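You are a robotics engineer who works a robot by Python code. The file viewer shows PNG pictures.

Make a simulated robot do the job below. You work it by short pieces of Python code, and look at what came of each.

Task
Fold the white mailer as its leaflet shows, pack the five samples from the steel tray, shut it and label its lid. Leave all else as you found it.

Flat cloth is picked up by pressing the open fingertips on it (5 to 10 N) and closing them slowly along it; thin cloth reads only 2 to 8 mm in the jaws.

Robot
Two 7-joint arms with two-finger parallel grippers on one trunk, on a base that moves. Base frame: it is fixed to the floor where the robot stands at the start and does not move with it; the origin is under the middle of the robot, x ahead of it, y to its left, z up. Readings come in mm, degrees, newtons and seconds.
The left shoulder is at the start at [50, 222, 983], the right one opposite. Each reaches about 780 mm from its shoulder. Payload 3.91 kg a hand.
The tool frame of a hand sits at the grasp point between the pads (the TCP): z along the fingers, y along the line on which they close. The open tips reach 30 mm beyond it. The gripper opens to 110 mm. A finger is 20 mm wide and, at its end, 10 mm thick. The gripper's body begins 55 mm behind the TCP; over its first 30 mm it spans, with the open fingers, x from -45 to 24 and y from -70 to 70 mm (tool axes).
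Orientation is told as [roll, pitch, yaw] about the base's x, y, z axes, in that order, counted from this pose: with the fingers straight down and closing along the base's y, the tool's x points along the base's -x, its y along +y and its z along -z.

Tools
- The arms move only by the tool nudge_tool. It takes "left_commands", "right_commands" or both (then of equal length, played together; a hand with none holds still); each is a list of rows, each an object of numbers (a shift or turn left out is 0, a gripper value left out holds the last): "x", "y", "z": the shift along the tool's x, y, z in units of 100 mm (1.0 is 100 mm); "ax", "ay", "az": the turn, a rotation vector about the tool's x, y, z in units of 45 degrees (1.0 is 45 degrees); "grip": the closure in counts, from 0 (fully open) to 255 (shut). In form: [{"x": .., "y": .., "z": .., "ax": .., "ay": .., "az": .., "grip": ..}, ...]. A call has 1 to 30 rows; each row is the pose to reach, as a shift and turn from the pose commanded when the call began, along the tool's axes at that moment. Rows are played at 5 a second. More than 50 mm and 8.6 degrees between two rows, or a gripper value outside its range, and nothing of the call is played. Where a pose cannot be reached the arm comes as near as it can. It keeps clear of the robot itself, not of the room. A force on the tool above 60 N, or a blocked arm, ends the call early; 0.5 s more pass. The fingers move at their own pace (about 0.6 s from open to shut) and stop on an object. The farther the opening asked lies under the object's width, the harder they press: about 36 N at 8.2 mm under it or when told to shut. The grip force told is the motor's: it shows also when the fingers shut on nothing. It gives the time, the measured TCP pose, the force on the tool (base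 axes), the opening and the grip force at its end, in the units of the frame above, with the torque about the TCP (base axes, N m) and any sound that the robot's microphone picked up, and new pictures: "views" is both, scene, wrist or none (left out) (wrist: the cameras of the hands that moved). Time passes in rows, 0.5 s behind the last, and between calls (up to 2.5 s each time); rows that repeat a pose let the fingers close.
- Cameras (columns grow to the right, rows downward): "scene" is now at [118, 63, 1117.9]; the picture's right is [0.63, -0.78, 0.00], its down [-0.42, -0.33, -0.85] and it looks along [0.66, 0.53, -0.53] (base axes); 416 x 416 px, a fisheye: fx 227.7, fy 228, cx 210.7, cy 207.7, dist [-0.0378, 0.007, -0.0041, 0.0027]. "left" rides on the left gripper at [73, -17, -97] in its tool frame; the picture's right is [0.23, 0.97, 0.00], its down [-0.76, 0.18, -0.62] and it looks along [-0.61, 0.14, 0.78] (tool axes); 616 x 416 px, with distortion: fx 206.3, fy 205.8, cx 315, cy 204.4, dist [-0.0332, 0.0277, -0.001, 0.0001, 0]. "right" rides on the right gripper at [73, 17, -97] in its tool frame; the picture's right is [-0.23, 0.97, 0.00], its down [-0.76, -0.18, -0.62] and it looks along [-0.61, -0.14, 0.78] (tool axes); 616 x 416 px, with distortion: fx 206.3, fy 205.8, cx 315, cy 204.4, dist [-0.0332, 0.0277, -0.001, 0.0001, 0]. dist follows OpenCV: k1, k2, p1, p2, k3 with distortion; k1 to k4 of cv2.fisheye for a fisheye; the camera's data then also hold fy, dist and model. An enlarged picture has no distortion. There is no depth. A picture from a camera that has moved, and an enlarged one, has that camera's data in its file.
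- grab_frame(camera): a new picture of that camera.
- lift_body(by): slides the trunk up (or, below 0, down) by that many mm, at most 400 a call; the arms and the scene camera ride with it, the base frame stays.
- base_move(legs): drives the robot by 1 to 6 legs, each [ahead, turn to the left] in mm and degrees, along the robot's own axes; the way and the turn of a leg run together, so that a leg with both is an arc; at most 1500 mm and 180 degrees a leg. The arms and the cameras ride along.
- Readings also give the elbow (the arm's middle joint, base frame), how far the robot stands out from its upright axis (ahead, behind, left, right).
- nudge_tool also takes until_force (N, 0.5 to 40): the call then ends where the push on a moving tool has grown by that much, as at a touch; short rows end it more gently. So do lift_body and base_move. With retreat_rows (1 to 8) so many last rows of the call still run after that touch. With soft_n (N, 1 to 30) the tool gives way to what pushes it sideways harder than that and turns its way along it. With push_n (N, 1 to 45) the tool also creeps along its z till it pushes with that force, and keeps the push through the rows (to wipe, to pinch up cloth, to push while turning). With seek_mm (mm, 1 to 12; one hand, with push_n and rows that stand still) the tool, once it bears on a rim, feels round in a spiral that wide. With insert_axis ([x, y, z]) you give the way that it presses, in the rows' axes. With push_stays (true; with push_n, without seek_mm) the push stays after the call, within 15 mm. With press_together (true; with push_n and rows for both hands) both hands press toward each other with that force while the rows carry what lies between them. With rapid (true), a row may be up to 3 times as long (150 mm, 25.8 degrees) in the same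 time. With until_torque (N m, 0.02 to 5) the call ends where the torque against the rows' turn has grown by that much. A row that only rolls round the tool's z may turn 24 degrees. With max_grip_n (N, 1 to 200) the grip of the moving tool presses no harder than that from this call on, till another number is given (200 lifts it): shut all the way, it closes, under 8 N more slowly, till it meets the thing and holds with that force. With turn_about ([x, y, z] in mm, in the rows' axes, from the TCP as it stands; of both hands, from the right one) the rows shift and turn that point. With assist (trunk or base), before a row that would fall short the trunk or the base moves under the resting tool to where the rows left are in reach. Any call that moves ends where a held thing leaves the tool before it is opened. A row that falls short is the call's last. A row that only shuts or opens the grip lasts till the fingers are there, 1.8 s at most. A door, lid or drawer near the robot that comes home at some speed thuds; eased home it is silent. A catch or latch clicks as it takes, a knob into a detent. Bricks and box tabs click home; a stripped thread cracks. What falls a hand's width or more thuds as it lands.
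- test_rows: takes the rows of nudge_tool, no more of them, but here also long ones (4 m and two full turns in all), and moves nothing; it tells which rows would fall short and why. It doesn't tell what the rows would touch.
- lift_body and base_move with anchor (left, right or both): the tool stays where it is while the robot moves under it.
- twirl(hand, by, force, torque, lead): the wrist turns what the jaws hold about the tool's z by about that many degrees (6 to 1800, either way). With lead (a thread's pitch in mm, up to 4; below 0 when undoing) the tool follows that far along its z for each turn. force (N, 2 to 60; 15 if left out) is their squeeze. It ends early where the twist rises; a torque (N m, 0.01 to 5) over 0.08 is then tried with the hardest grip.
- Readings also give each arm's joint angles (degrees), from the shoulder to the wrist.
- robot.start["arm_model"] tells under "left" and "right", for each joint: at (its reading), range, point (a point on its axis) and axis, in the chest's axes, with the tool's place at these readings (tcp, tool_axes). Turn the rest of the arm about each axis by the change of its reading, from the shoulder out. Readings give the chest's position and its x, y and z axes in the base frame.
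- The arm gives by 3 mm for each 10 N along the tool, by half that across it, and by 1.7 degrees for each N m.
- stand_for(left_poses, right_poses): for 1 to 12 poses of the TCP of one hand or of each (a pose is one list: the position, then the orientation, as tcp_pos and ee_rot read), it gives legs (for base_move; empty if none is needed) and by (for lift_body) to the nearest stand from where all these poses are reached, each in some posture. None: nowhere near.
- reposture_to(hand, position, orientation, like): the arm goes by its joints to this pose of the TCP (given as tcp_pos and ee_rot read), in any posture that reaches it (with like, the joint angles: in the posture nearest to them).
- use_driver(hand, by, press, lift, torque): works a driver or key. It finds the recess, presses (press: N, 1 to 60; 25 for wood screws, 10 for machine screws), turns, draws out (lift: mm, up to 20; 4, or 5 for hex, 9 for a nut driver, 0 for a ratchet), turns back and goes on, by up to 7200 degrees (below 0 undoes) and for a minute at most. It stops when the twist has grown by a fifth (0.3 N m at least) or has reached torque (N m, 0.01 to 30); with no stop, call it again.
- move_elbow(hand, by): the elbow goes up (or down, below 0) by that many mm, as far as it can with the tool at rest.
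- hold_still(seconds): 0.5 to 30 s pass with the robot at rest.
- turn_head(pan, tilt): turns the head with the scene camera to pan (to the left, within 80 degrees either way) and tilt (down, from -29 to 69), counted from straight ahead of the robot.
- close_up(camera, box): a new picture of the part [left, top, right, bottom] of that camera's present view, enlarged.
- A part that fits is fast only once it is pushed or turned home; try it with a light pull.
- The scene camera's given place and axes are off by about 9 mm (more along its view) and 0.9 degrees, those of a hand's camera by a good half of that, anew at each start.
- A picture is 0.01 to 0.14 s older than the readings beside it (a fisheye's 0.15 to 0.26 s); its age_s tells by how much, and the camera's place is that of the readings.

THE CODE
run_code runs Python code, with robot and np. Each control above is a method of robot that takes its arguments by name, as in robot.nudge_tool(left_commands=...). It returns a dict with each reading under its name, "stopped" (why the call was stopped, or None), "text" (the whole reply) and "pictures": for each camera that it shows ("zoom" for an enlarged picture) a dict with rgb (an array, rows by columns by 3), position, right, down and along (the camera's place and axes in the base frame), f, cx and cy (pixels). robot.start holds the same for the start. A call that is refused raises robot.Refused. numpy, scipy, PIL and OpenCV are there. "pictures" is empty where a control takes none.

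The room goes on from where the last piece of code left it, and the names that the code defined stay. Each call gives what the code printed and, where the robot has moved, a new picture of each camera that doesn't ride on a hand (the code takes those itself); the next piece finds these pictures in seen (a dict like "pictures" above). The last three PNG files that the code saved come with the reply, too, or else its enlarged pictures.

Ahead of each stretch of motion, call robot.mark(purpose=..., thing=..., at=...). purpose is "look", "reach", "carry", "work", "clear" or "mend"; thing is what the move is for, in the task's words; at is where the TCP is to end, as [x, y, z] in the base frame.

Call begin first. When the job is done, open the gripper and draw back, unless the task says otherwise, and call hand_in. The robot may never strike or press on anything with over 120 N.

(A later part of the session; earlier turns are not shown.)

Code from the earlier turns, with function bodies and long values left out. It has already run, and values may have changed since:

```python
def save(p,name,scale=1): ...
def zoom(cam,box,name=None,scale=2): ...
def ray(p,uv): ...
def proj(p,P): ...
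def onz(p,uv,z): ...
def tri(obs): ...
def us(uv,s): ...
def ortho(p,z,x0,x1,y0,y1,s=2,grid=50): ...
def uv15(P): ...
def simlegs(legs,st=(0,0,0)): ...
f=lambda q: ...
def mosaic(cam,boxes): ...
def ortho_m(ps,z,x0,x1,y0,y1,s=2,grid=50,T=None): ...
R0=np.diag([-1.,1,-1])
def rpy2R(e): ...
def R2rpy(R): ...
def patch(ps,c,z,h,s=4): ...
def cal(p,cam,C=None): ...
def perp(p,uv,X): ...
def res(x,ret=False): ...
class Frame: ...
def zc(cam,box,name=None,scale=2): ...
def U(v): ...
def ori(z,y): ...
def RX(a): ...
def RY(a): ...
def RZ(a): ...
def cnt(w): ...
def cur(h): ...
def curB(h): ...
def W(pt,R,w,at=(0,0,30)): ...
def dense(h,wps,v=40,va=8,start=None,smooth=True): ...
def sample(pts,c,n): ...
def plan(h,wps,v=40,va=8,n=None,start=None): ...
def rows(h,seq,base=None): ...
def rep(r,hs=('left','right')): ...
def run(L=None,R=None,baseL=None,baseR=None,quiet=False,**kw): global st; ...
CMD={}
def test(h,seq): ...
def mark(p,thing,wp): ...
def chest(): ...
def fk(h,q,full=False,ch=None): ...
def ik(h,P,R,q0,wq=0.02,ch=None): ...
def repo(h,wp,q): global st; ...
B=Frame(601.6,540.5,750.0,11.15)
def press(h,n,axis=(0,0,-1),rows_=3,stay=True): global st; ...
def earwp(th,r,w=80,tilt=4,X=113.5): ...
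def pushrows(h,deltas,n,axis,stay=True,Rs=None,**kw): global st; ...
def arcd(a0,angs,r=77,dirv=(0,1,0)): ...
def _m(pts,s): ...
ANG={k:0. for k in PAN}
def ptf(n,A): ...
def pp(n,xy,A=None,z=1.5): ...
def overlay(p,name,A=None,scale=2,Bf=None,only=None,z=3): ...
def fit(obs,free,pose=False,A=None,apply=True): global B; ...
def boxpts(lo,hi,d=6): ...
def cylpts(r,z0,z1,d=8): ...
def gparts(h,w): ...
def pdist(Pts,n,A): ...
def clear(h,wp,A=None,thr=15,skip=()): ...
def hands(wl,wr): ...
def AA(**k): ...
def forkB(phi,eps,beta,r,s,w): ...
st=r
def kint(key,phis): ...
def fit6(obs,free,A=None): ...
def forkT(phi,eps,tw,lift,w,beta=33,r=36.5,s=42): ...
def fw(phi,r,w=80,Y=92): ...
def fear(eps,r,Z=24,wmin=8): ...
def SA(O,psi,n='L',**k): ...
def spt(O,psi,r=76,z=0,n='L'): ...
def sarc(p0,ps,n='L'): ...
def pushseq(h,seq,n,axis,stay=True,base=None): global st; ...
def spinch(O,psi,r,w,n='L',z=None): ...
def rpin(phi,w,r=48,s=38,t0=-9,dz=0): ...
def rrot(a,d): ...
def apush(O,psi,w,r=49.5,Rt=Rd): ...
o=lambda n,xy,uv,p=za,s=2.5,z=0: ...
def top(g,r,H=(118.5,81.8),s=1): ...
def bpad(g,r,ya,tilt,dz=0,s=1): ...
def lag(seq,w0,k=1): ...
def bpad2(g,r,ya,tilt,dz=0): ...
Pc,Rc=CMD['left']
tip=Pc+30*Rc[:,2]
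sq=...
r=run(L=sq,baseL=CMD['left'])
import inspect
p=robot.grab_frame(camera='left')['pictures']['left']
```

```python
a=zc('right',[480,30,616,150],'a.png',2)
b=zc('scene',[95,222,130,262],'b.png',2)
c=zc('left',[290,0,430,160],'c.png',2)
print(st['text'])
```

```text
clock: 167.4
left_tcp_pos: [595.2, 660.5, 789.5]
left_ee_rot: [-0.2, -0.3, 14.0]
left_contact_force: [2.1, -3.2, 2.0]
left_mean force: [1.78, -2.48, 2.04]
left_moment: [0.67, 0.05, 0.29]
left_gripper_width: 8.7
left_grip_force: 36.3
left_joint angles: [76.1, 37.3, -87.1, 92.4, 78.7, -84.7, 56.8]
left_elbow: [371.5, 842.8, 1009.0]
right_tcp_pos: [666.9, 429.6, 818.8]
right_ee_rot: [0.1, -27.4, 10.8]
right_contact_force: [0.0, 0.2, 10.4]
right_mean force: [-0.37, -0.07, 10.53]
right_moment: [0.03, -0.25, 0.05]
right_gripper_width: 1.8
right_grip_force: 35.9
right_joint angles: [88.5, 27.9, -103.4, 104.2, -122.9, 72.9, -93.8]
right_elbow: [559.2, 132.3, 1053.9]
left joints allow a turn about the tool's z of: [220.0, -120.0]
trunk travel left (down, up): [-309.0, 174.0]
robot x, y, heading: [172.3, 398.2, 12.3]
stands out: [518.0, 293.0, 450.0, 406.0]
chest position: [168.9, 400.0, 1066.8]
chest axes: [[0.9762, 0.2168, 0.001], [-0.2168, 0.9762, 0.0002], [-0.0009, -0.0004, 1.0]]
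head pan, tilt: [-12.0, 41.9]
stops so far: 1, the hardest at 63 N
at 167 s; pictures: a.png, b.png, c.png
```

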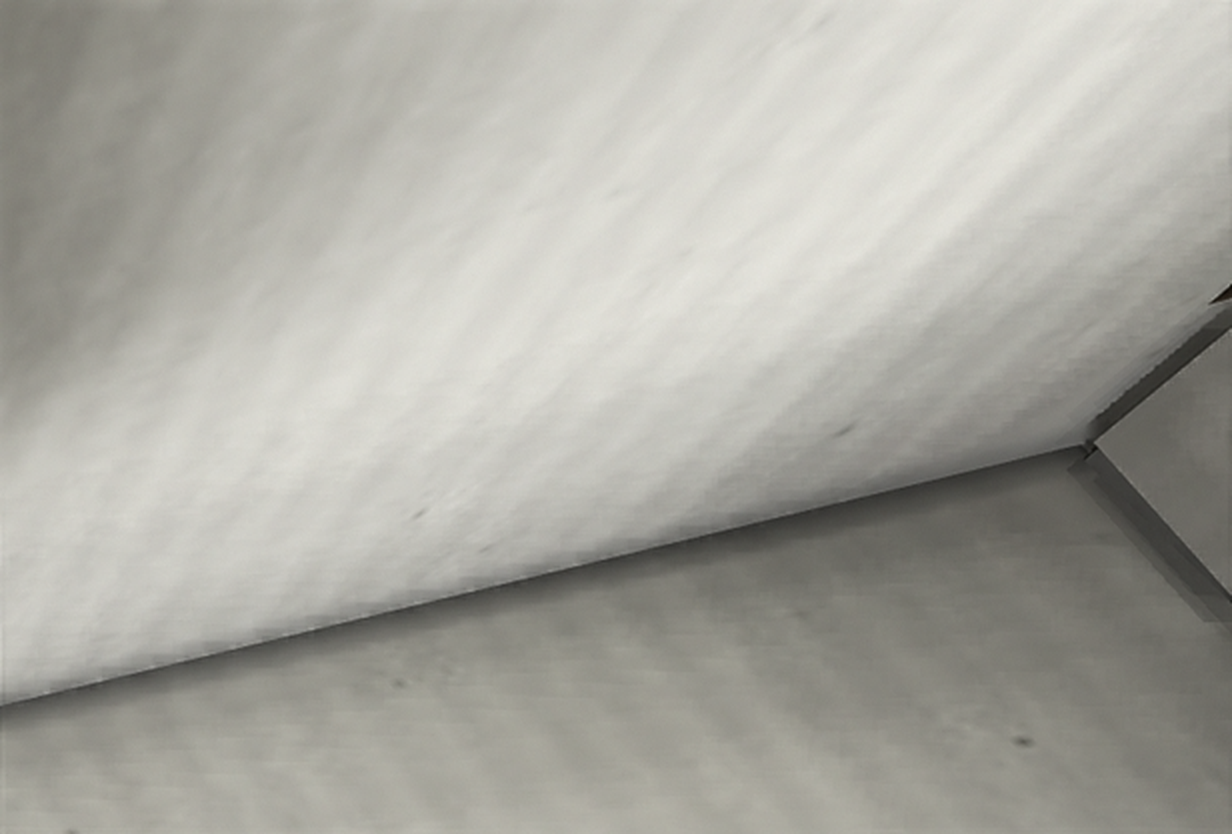

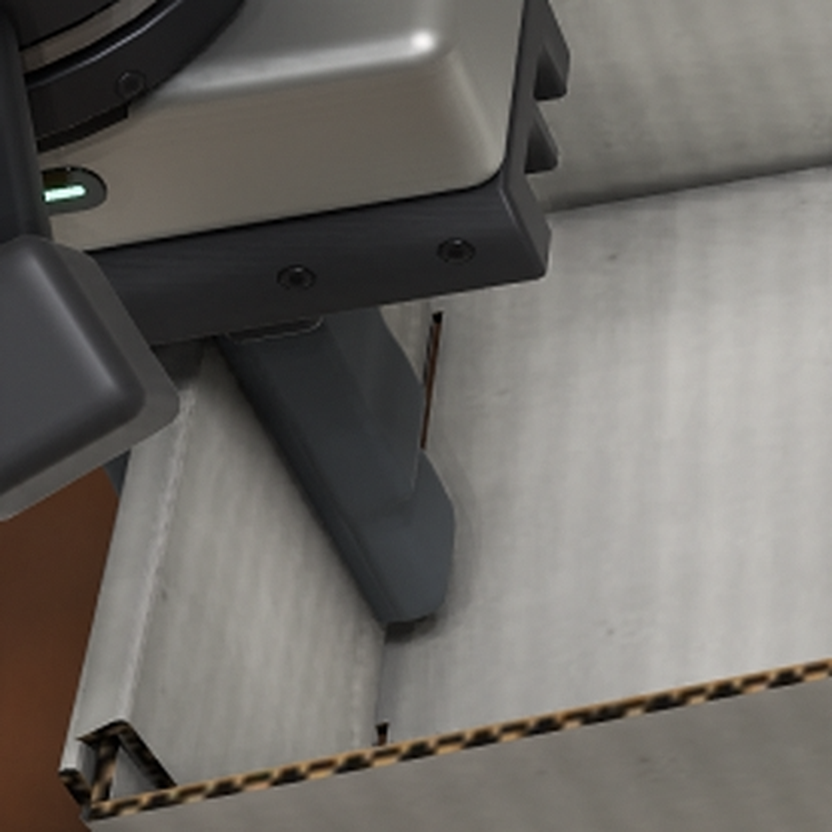

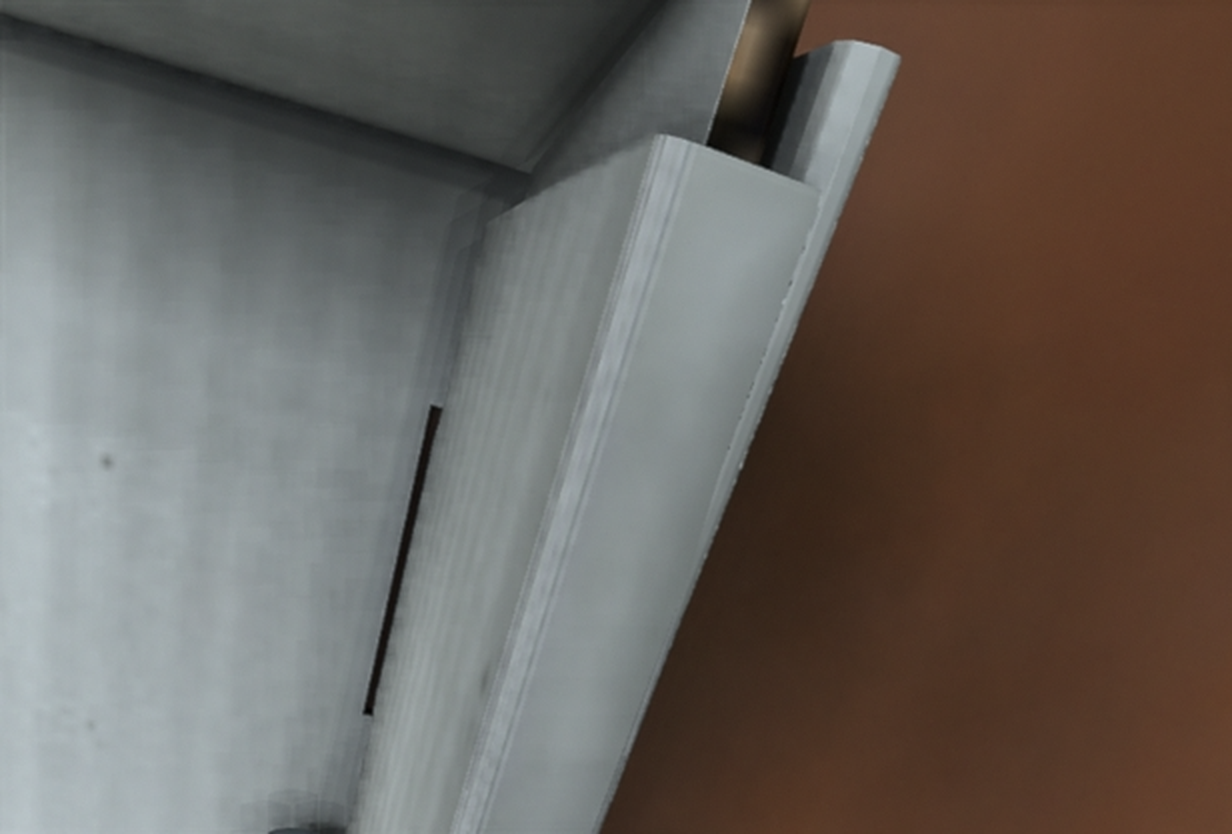

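```python
P,R_=curB('left')
mark('work','left inner wall of the mailer, tabs into slots',(P+[0,0,-5],R_))
seq=[(P+[0,0,-d],R_,0) for d in (0,0,1.5,3,4.5,6,7,7)]
r=run(L=seq,max_grip_n=7)
a=zc('right',[480,30,616,150],'a.png',1.5)
b=zc('scene',[95,222,130,262],'b.png',2)
c=zc('left',[290,0,430,160],'c.png',1.5)
```

```text
left tip [  2.3 124.1   9.1] z [ 0.01 -0.01 -1.  ] y [ 0.    1.   -0.01] F [ 0.6 -2.6 12.1] M [0.5  0.07 0.06] w 10.0 gf 8.1 q [76, 38, -87, 92, 79, -84, 56]
stopped: None ['clock: 169.1', "left joints allow a turn about the tool's z of: [220.0, -120.0]", 'stops so far: 1, the hardest at 63 N']
at 169 s; pictures: scene, a.png, b.png, c.png
```

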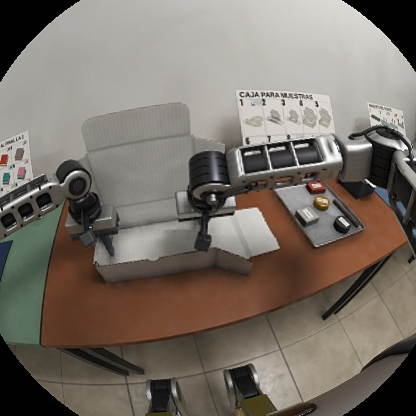

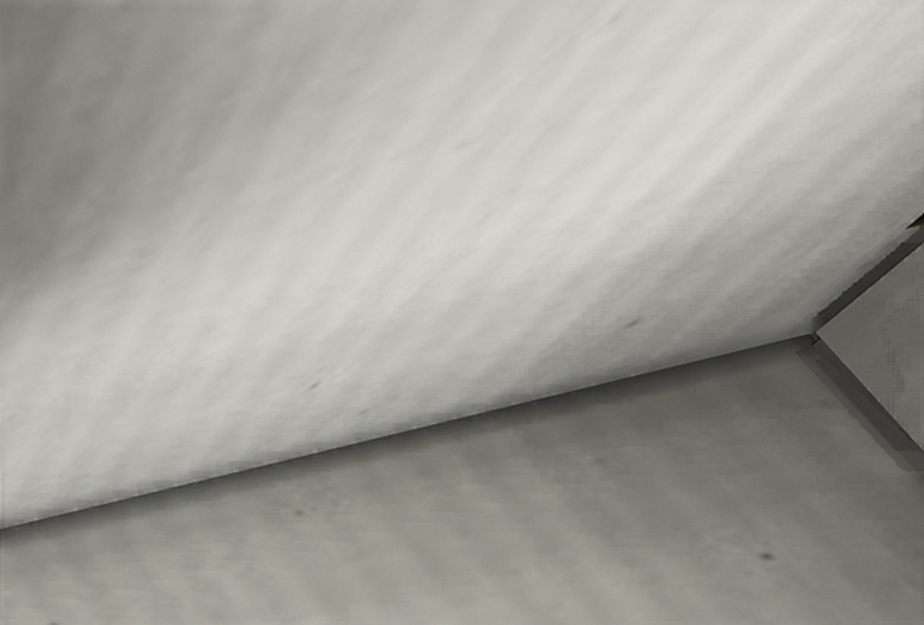

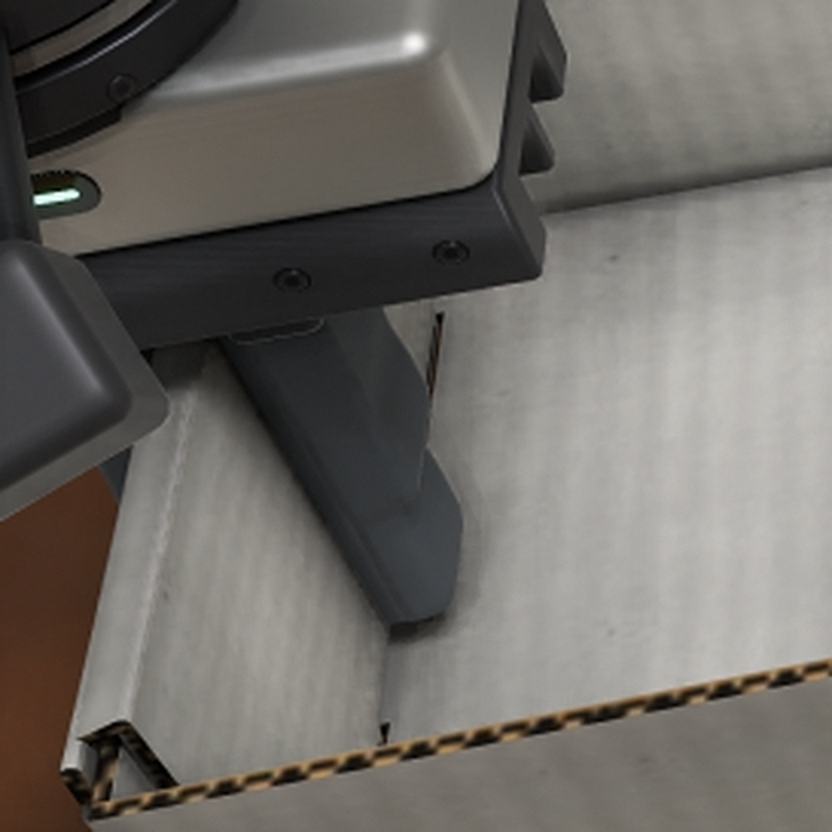

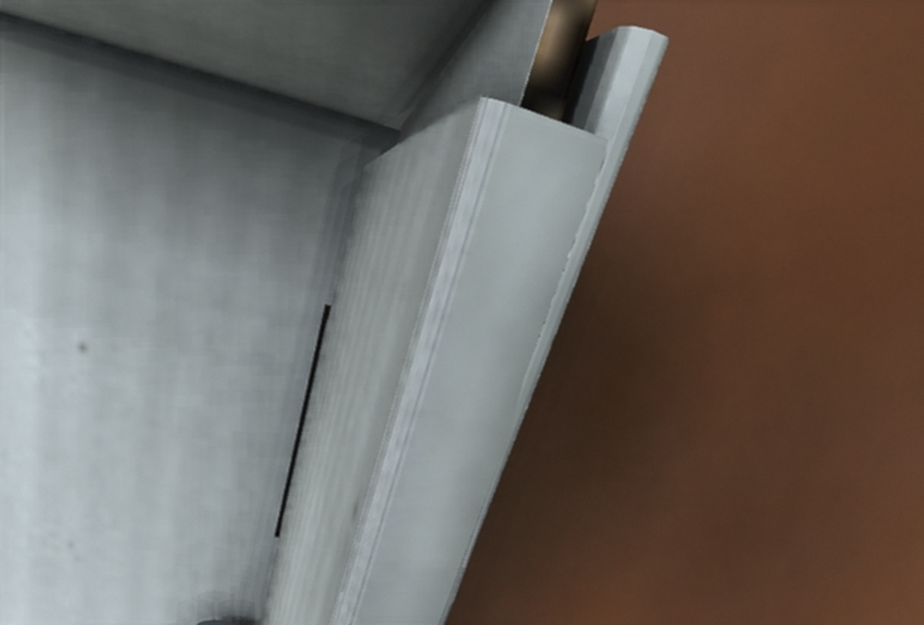

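```python
r=press('left',28,rows_=6,stay=False)
a=zc('right',[540,40,616,120],'a.png',1.5)
b=zc('scene',[95,222,130,262],'b.png',2)
c=zc('left',[290,0,430,160],'c.png',1.5)
```

```text
left tip [  3.  122.5   2.6] z [ 0.01 -0.02 -1.  ] y [-0.    1.   -0.02] F [-3.5  0.  29.2] M [0.49 0.23 0.06] w 10.4 gf 8.0 q [75, 38, -87, 92, 78, -83, 56]
stopped: None ['clock: 170.5', "left joints allow a turn about the tool's z of: [220.0, -120.0]", 'stops so far: 1, the hardest at 63 N']
at 171 s; pictures: scene, a.png, b.png, c.png
```

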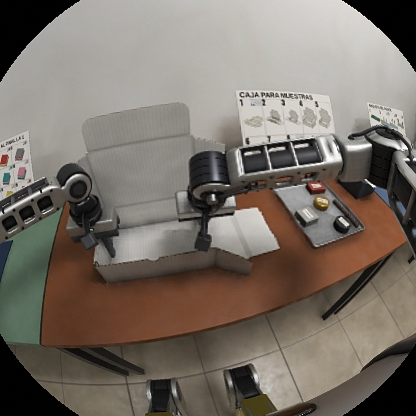

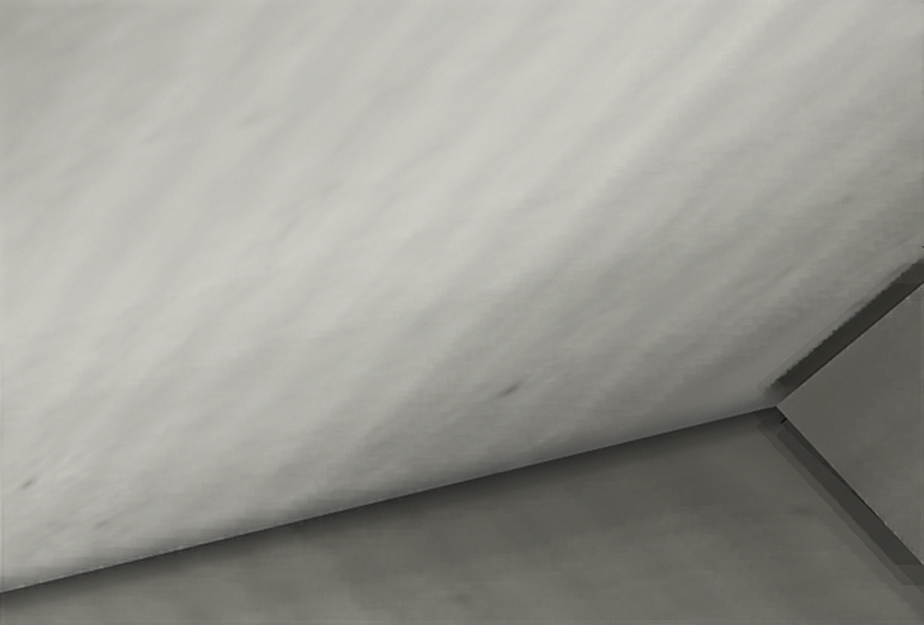

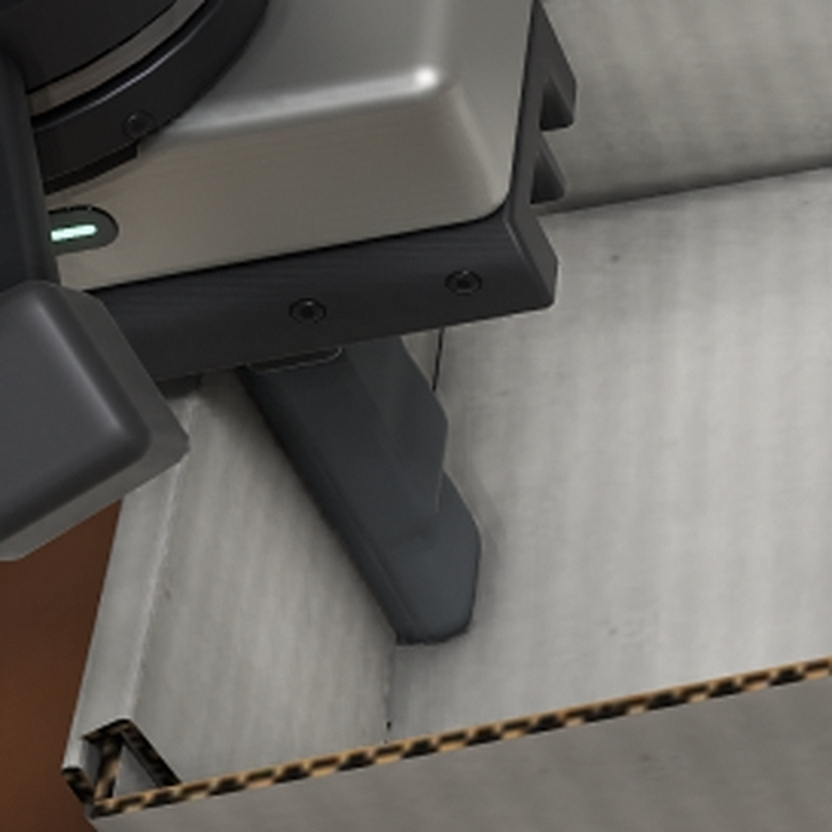

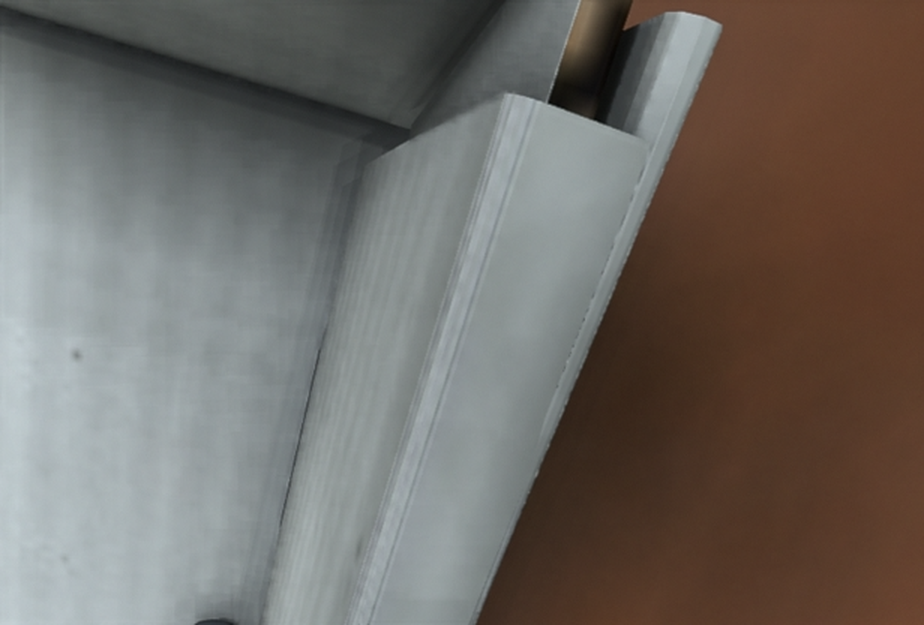

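```python
print(st['text'])
a=zc('scene',[90,252,108,270],'a.png',2)
b=zc('scene',[108,232,128,252],'b.png',2)
c=zc('left',[330,0,430,68],'c.png',2)
```

```text
clock: 170.5
left_tcp_pos: [596.2, 659.4, 782.6]
left_ee_rot: [-1.3, -0.5, 14.0]
left_contact_force: [-3.4, -0.8, 29.2]
left_mean force: [-0.8, -1.18, 21.05]
left_moment: [0.42, 0.34, 0.06]
left_gripper_width: 10.4
left_grip_force: 8.0
left_joint angles: [74.8, 37.6, -86.7, 91.9, 78.3, -83.2, 56.0]
left_elbow: [370.7, 843.0, 1005.8]
right_tcp_pos: [666.9, 429.4, 818.8]
right_ee_rot: [0.1, -27.4, 10.9]
right_contact_force: [1.7, 0.7, 8.2]
right_mean force: [1.39, 1.27, 8.82]
right_moment: [-0.02, -0.16, 0.11]
right_gripper_width: 1.8
right_grip_force: 36.0
right_joint angles: [88.4, 27.8, -103.4, 103.8, -122.8, 72.6, -94.2]
right_elbow: [559.2, 132.3, 1053.9]
left joints allow a turn about the tool's z of: [220.0, -120.0]
trunk travel left (down, up): [-309.0, 174.0]
robot x, y, heading: [172.2, 398.2, 12.3]
stands out: [518.0, 293.0, 451.0, 406.0]
chest position: [168.2, 399.2, 1066.5]
chest axes: [[0.9762, 0.217, 0.003], [-0.217, 0.9762, 0.0006], [-0.0028, -0.0012, 1.0]]
head pan, tilt: [-12.0, 41.9]
stops so far: 1, the hardest at 63 N
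at 171 s; pictures: a.png, b.png, c.png
```

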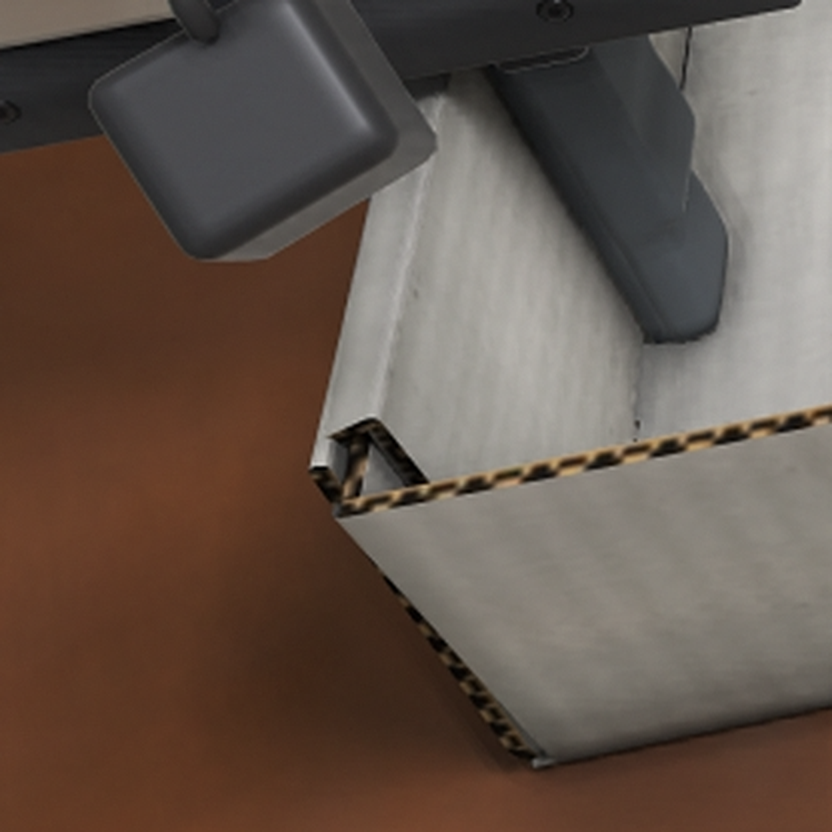

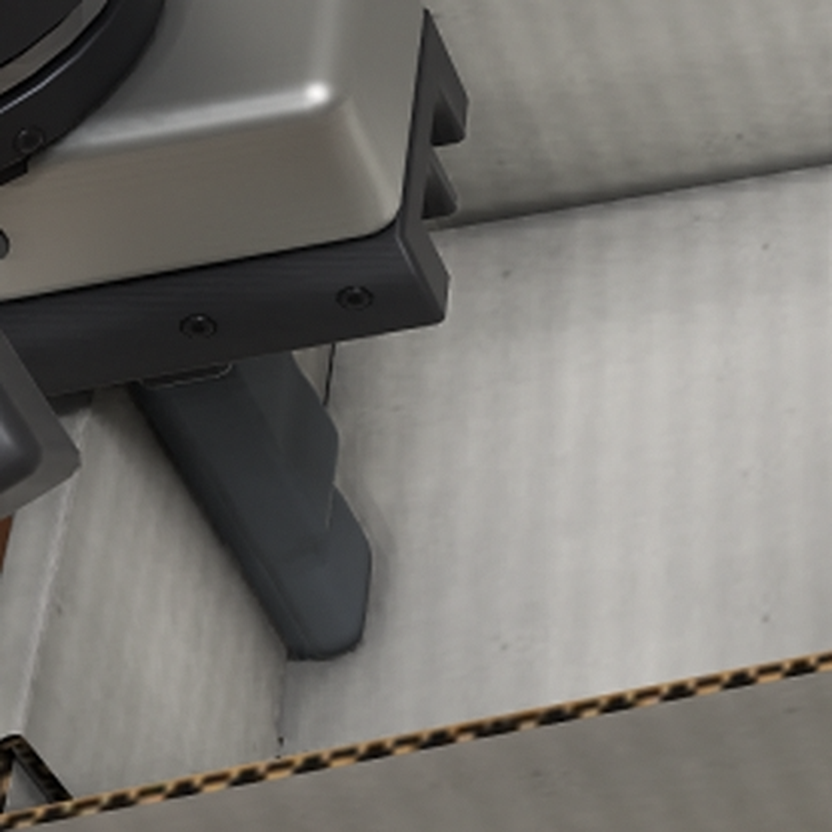

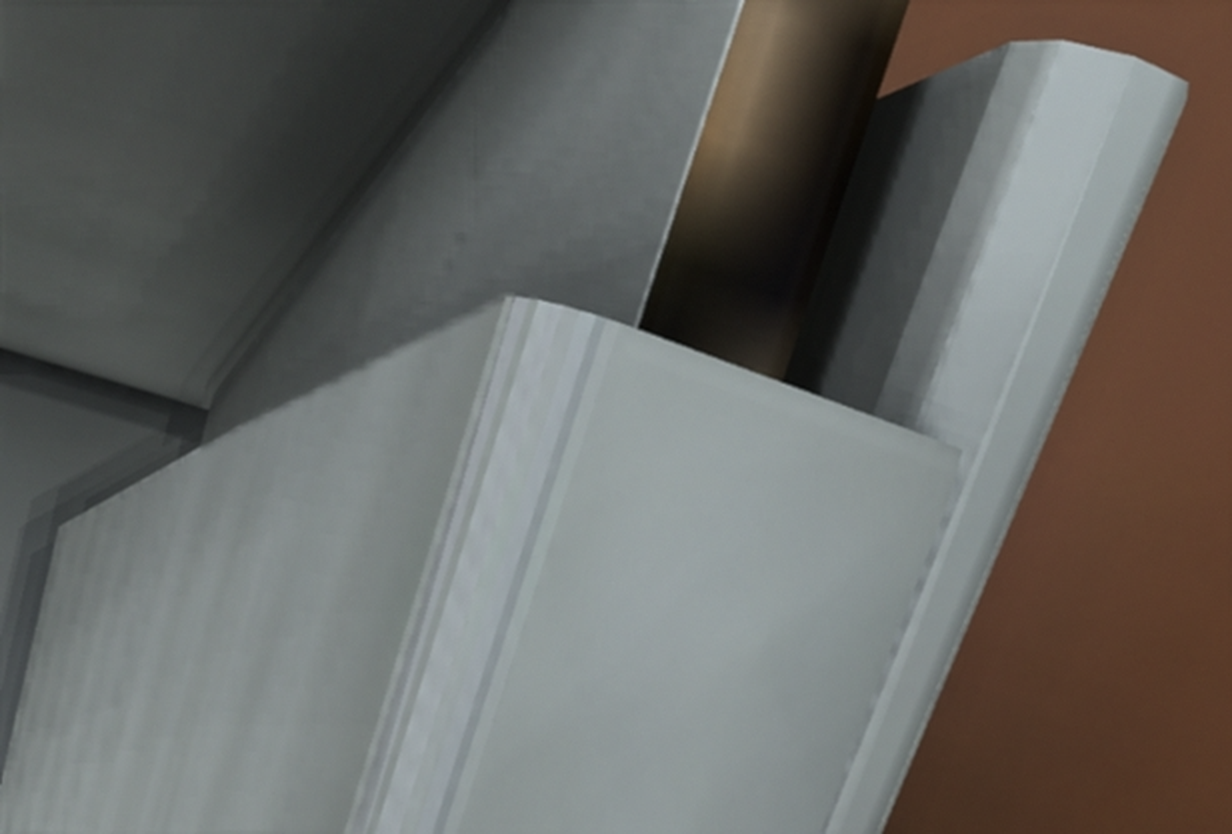

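```python
def onB(p,uv,ax,val,s=2):
    o=B.inv(p['position']); d=B.R.T@ray(p,us(uv,s))[0]; return o+d*(val-o[ax])/d[ax]
print('cam',B.inv(a['position']),B.inv(c['position']))
for nm,ua,uc in [('bridge outer',(330,437),(962,452)),('bridge inner',(369,419),(600,316)),('inner start',(380,424),(505,297)),('outer top',(310,467),(1187,85))]:
    X,e=tri([(a,us(ua,2)),(c,us(uc,2))]); print(nm,B.inv(X).round(1),e,'onX',onB(a,ua,0,-77).round(1))
print('front top inner edge',onB(a,(345,498),2,79).round(1),onB(a,(820,408),2,79).round(1))
print('front top outer edge',onB(a,(345,514),2,79).round(1),onB(a,(820,421),2,79).round(1))
print('front bottom',onB(a,(555,762),2,1).round(1),onB(a,(828,710),2,1).round(1))
print('inner wall bottom corner',onB(c,(60,525),2,3).round(1),onB(c,(60,525),2,6).round(1))
print('floor corner',onB(c,(207,410),2,3).round(1))
```

```text
cam [-345.69  -48.8   429.03] [-70.69 111.65 129.39]
bridge outer [-75.2 126.7  79.4] [0.2, 0.2] onX [-77.  125.3  81.8]
bridge inner [-75.3 120.7  81.8] [0.2, 0.2] onX [-77.  119.9  83.9]
inner start [-75.3 119.7  80.5] [0.4, 0.4] onX [-77.  119.1  82.5]
outer top [-79.6 127.9  79.7] [0.1, 0.1] onX [-77.  129.7  76.4]
front top inner edge [-84.8 123.2  79. ] [-84.7  65.5  79. ]
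front top outer edge [-87.2 122.7  79. ] [-86.8  65.4  79. ]
front bottom [-79.8 123.8   1. ] [-80.4  85.9   1. ]
inner wall bottom corner [-72.  117.1   3. ] [-72.  116.9   6. ]
floor corner [-76.7 121.6   3. ]
at 171 s; pictures: none, as the robot has not moved
```

```python
P,R_=curB('left'); tip=P+R_[:,2]*30
mark('mend','left inner wall of the mailer, tabs into slots',(P+[0,0,7],R_))
seq=[W(tip+[0,0,d],RX(t)@R_,w) for d,t,w in [(8,0,14),(15,0.5,14),(20,1.5,14),(25,2.5,14),(25,2.5,14)]]
r=run(L=seq,max_grip_n=20)
```

```text
left tip [  0.6 125.   13.8] z [ 0.    0.02 -1.  ] y [0.   1.   0.02] F [ 0.5  0.2 -0.4] M [0.01 0.01 0.02] w 14.0 gf 0.2 q [76, 37, -87, 93, 78, -86, 57]
stopped: None ['clock: 172.2', "left joints allow a turn about the tool's z of: [230.0, -130.0]", 'stops so far: 1, the hardest at 63 N']
at 172 s; pictures: scene
```

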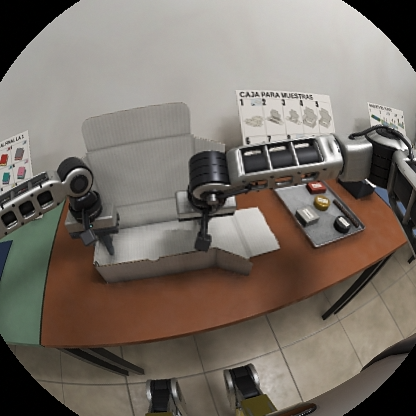

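```python
b=zc('scene',[95,222,130,262],'b.png',2)
c=zc('left',[290,0,430,160],'c.png',1.5)
```

```text
at 172 s; pictures: b.png, c.png
```

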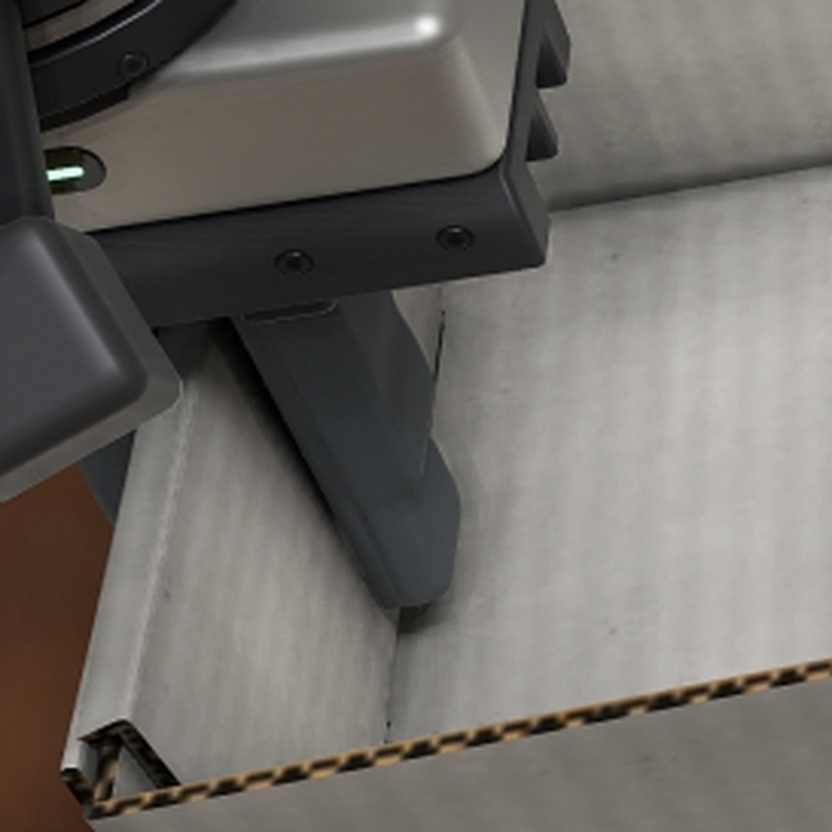

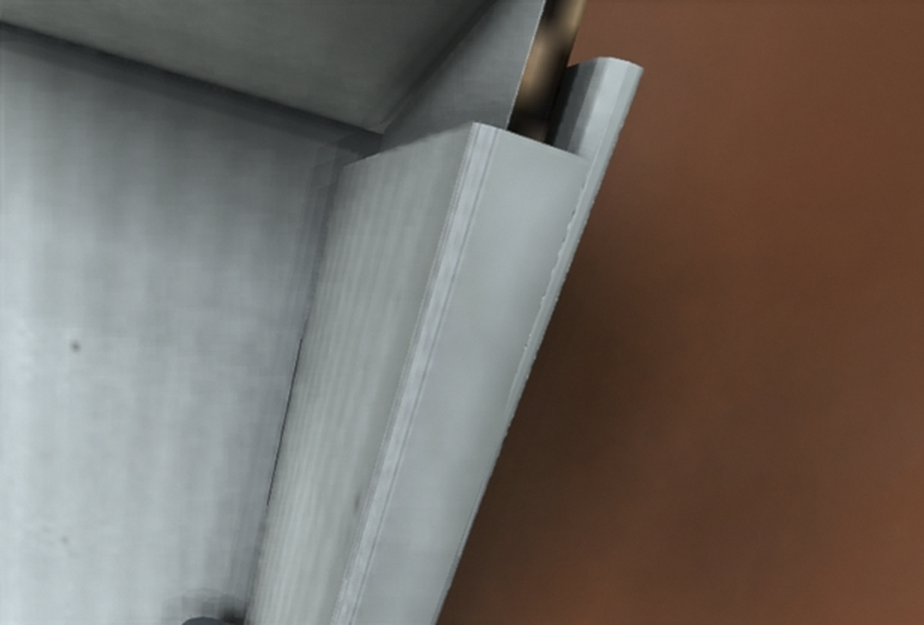

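```python
P,R_=curB('left'); tip=P+R_[:,2]*30
mark('work','left inner wall of the mailer, tabs into slots',(P+[0,0,-8],R_))
r=run(L=[W(tip+[0,-0.5,-1],R_,0)]*5)
r=press('left',40,rows_=6,stay=False)
print(r['text'].split('\n')[-4:])
b=zc('scene',[95,222,130,262],'b.png',2)
c=zc('left',[290,0,430,160],'c.png',1.5)
```

```text
left tip [  0.6 124.5  13.7] z [ 0.  0. -1.] y [0. 1. 0.] F [1.3 1.7 2.2] M [-0.39 -0.1   0.03] w 8.8 gf 22.3 q [76, 37, -86, 93, 78, -86, 57]
stopped: None ['clock: 173.2', "left joints allow a turn about the tool's z of: [230.0, -130.0]", 'stops so far: 1, the hardest at 63 N']
left tip [  2.  125.6   7.2] z [ 0.01  0.   -1.  ] y [-0.  1.  0.] F [-3.2  5.7 32.9] M [-0.37  0.03  0.03] w 9.4 gf 23.7 q [75, 37, -86, 92, 77, -85, 57]
stopped: None ['clock: 174.9', "left joints allow a turn about the tool's z of: [230.0, -120.0]", 'stops so far: 1, the hardest at 63 N']
['chest position: [167.9, 400.1, 1066.2]', 'chest axes: [[0.9762, 0.2169, 0.0034], [-0.2169, 0.9762, 0.0002], [-0.0033, -0.001, 1.0]]', 'head pan, tilt: [-12.0, 41.9]', 'stops so far: 1, the hardest at 63 N']
at 175 s; pictures: scene, b.png, c.png
```

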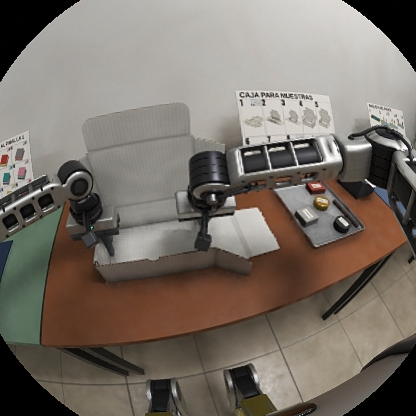

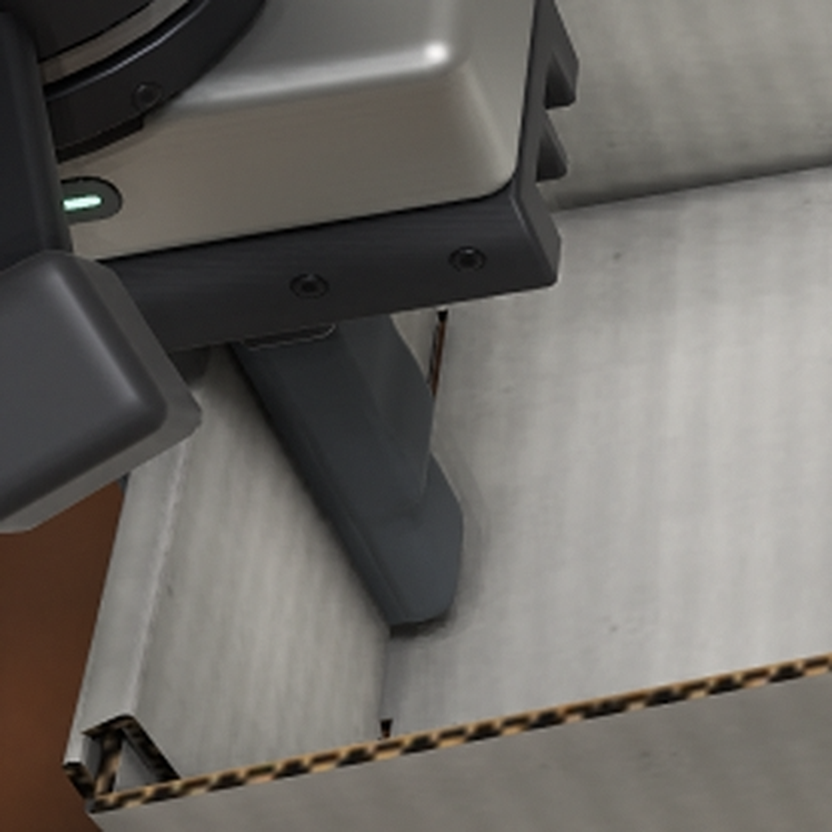

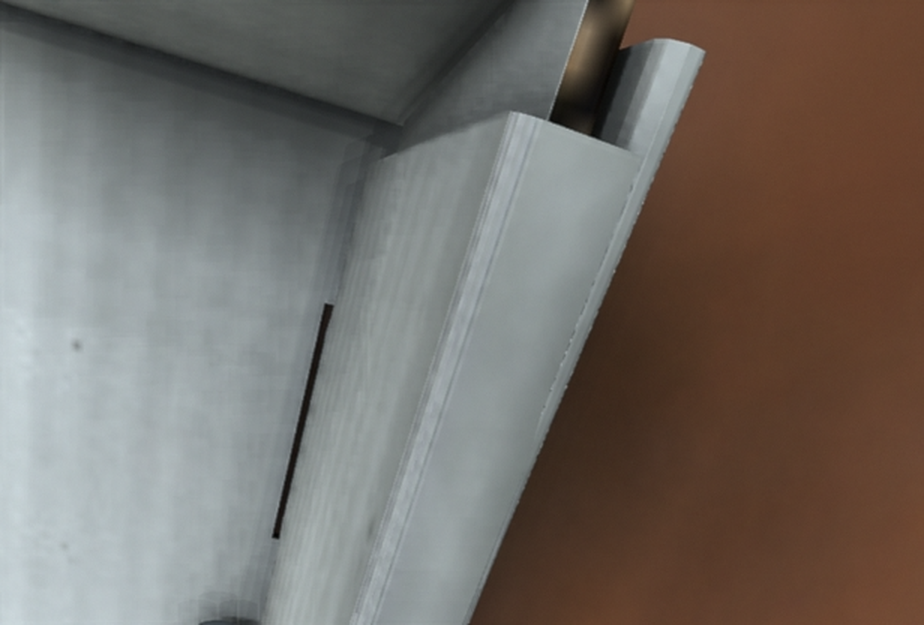

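```python
rep(st)
ANG.update(outL=90,brL=68,inL=112,front=85)
P,R_=curB('left'); tip=P+R_[:,2]*30
for th in (15,18,22):
    Rt=RX(1.5)@RY(th)@R0
    wp=W([-40,124.3,15],Rt,13); print(th,Rt[:,2].round(2),'palm edge',(wp[0]+Rt@[-45,0,-55]).round(1),clear('left',wp,thr=20,skip=('inL','outL','brL','eFL','eBL','floor')))
    test('left',plan('left',[wp]))
print({k:v['range'] for k,v in enumerate(robot.start['arm_model']['left']['joints'])} if 'joints' in robot.start['arm_model']['left'] else robot.start['arm_model']['left'])
```

```text
left tip [  2.  125.6   7.2] z [ 0.01  0.   -1.  ] y [-0.  1.  0.] F [-3.2  5.7 32.9] M [-0.37  0.03  0.03] w 9.4 gf 23.7 q [75, 37, -86, 92, 77, -85, 57]
right tip [  29.4 -117.8   42.1] z [ 0.46 -0.02 -0.89] y [0.05 1.   0.  ] F [2.4 1.  8.9] M [-0.02 -0.11  0.02] w 1.8 gf 35.9 q [88, 28, -103, 104, -123, 73, -94]
stopped: None ['clock: 174.9', "left joints allow a turn about the tool's z of: [230.0, -120.0]", 'stops so far: 1, the hardest at 63 N']
15 [-0.26  0.03 -0.97] palm edge [ 25.5 122.5  85.4] ['f+/table 13', 'f-/table 12', 'body/outL 12', 'body/brL 8', 'body/inL 9']
left every row is in reach
18 [-0.31  0.02 -0.95] palm edge [ 29.1 122.5  81.9] ['f+/table 12', 'f-/table 11', 'body/outL 10', 'body/brL 6', 'body/inL 7', 'wrist/lid 14', 'wrist/tuck 12', 'wrist/wL 15']
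left every row is in reach
22 [-0.37  0.02 -0.93] palm edge [ 33.6 122.7  76.9] ['f+/table 11', 'f-/table 11', 'body/eBL 16', 'body/outL 6', 'body/brL 2', 'body/inL 3', 'wrist/lid 0', 'wrist/tuck 0', 'wrist/wL 0']
left every row is in reach
{'at': [-3.7, 115.1, 16.79, 109.21, 117.75, -92.78, 24.48], 'range': [[-66.0, 170.0], [-23.0, 147.0], [-147.0, 147.0], [2.0, 144.0], [-164.0, 164.0], [-115.0, 115.0], [-172.0, 172.0]], 'point': [[50.0, 157.8, 0.0], [50.0, 222.2, 0.0], [52.4, 303.1, 37.8], [77.6, 489.3, 129.9], [168.3, 467.5, 143.8], [346.3, 386.4, 153.3], [346.3, 386.4, 98.3]], 'axis': [[0.0, -1.0, 0.0], [0.9979, 0.0, -0.0645], [-0.0273, -0.9056, -0.4233], [0.2323, 0.4061, -0.8838], [-0.9091, 0.4137, -0.0489], [-0.4142, -0.9102, -0.0002], [-0.0004, 0.0, 1.0]], 'slides': [False, False, False, False, False, False, False], 'tcp': [346.4, 386.4, -36.7], 'tool_axes': [[-1.0, -0.0002, -0.0004], [-0.0002, 1.0, 0.0], [0.0004, 0.0, -1.0]]}
at 175 s; pictures: scene
```

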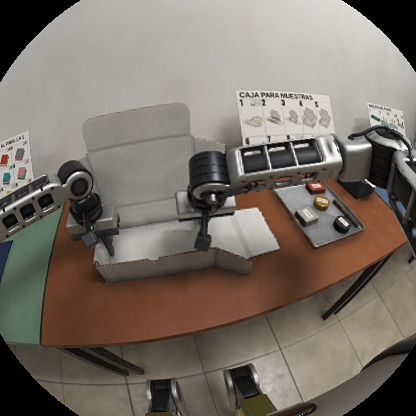

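```python
P,R_=curB('left'); tip=P+R_[:,2]*30
Rt=RY(-26)@R_
print(clear('left',W([-3,124.3,16],Rt,12),thr=20,skip=('inL','outL','brL','eFL','eBL','floor')))
seq=[W(tip+[x,0,d],RY(-t)@R_,13) for x,d,t in [(0,10,0),(0,20,0),(-1,27,3),(-2,31,9),(-3,33,15),(-3.5,34,21),(-3.5,35,26),(-3.5,35,26)]]
mark('mend','left inner wall of the mailer, press its top down',W([-3,124.3,21],Rt,12))
r=run(L=seq,max_grip_n=10)
b=zc('scene',[80,215,130,275],'b.png',2)
```

```text
['f+/table 11', 'f-/table 11', 'body/eFL 4', 'body/outL 2', 'body/brL 0', 'body/inL 0']
left tip [ -2.6 124.7  26.2] z [ 0.45  0.01 -0.89] y [0.   1.   0.01] F [-0.  -0.9 -0.5] M [-0.05 -0.02 -0.01] w 13.1 gf 0.1 q [73, 46, -89, 117, 48, -79, 76]
stopped: None ['clock: 176.7', "left joints allow a turn about the tool's z of: [270.0, -160.0]", 'stops so far: 1, the hardest at 63 N']
at 177 s; pictures: scene, b.png
```

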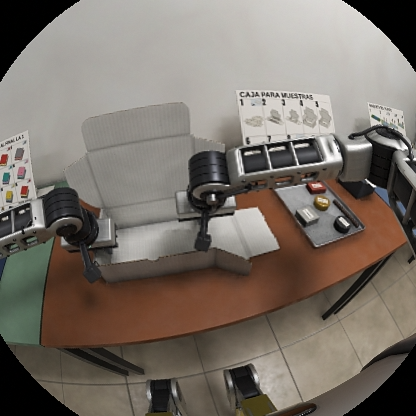

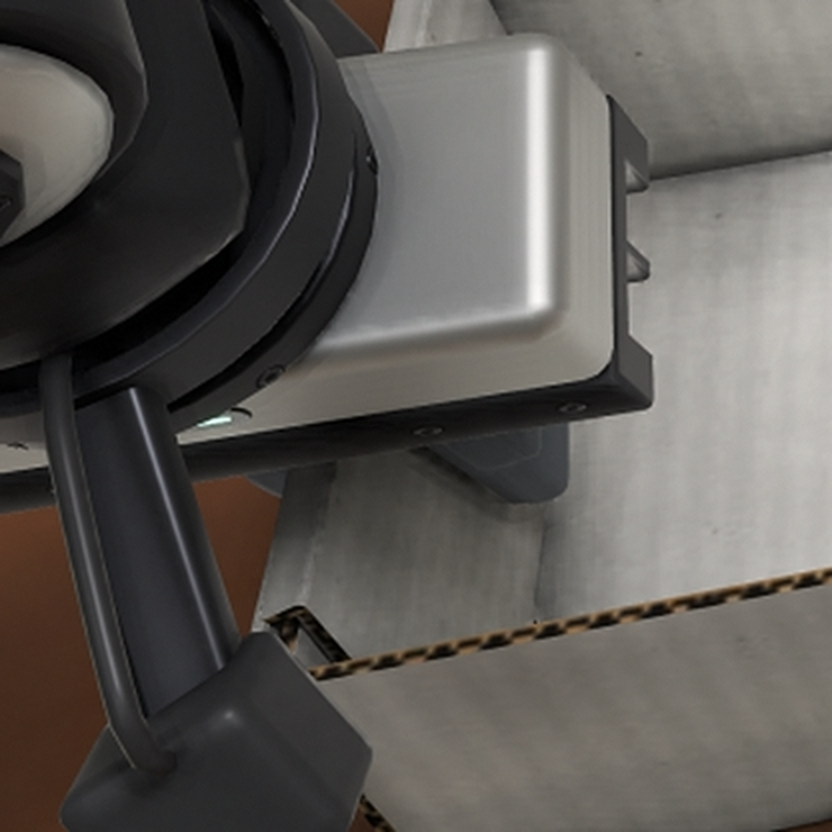

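```python
P,R_=curB('left')
mark('work','left inner wall of the mailer, press its top down',(P+[0,0,-12],R_))
r=run(L=[(P+[0,0,-4],R_,13),(P+[0,0,-7],R_,13)]+[(P+[0,0,-7.5],R_,0)]*5)
r=press('left',36,rows_=6,stay=False)
b=zc('scene',[90,235,125,270],'b.png',2)
c=zc('left',[250,20,430,240],'c.png',1.5)
```

```text
left tip [ -3.3 124.1  18.3] z [ 0.44  0.01 -0.9 ] y [0.01 1.   0.01] F [1.3 3.1 1.3] M [-0.25  0.07  0.01] w 9.3 gf 8.4 q [72, 46, -90, 116, 48, -78, 76]
stopped: None ['clock: 178.9', "left joints allow a turn about the tool's z of: [270.0, -160.0]", 'stops so far: 1, the hardest at 63 N']
left tip [ -3.2 125.1  14.8] z [ 0.44  0.   -0.9 ] y [0. 1. 0.] F [-3.8  7.8 34.8] M [-0.24  0.74  0.02] w 9.5 gf 9.5 q [71, 46, -89, 116, 47, -77, 76]
stopped: None ['clock: 180.3', "left joints allow a turn about the tool's z of: [280.0, -160.0]", 'stops so far: 1, the hardest at 63 N']
at 180 s; pictures: scene, b.png, c.png
```

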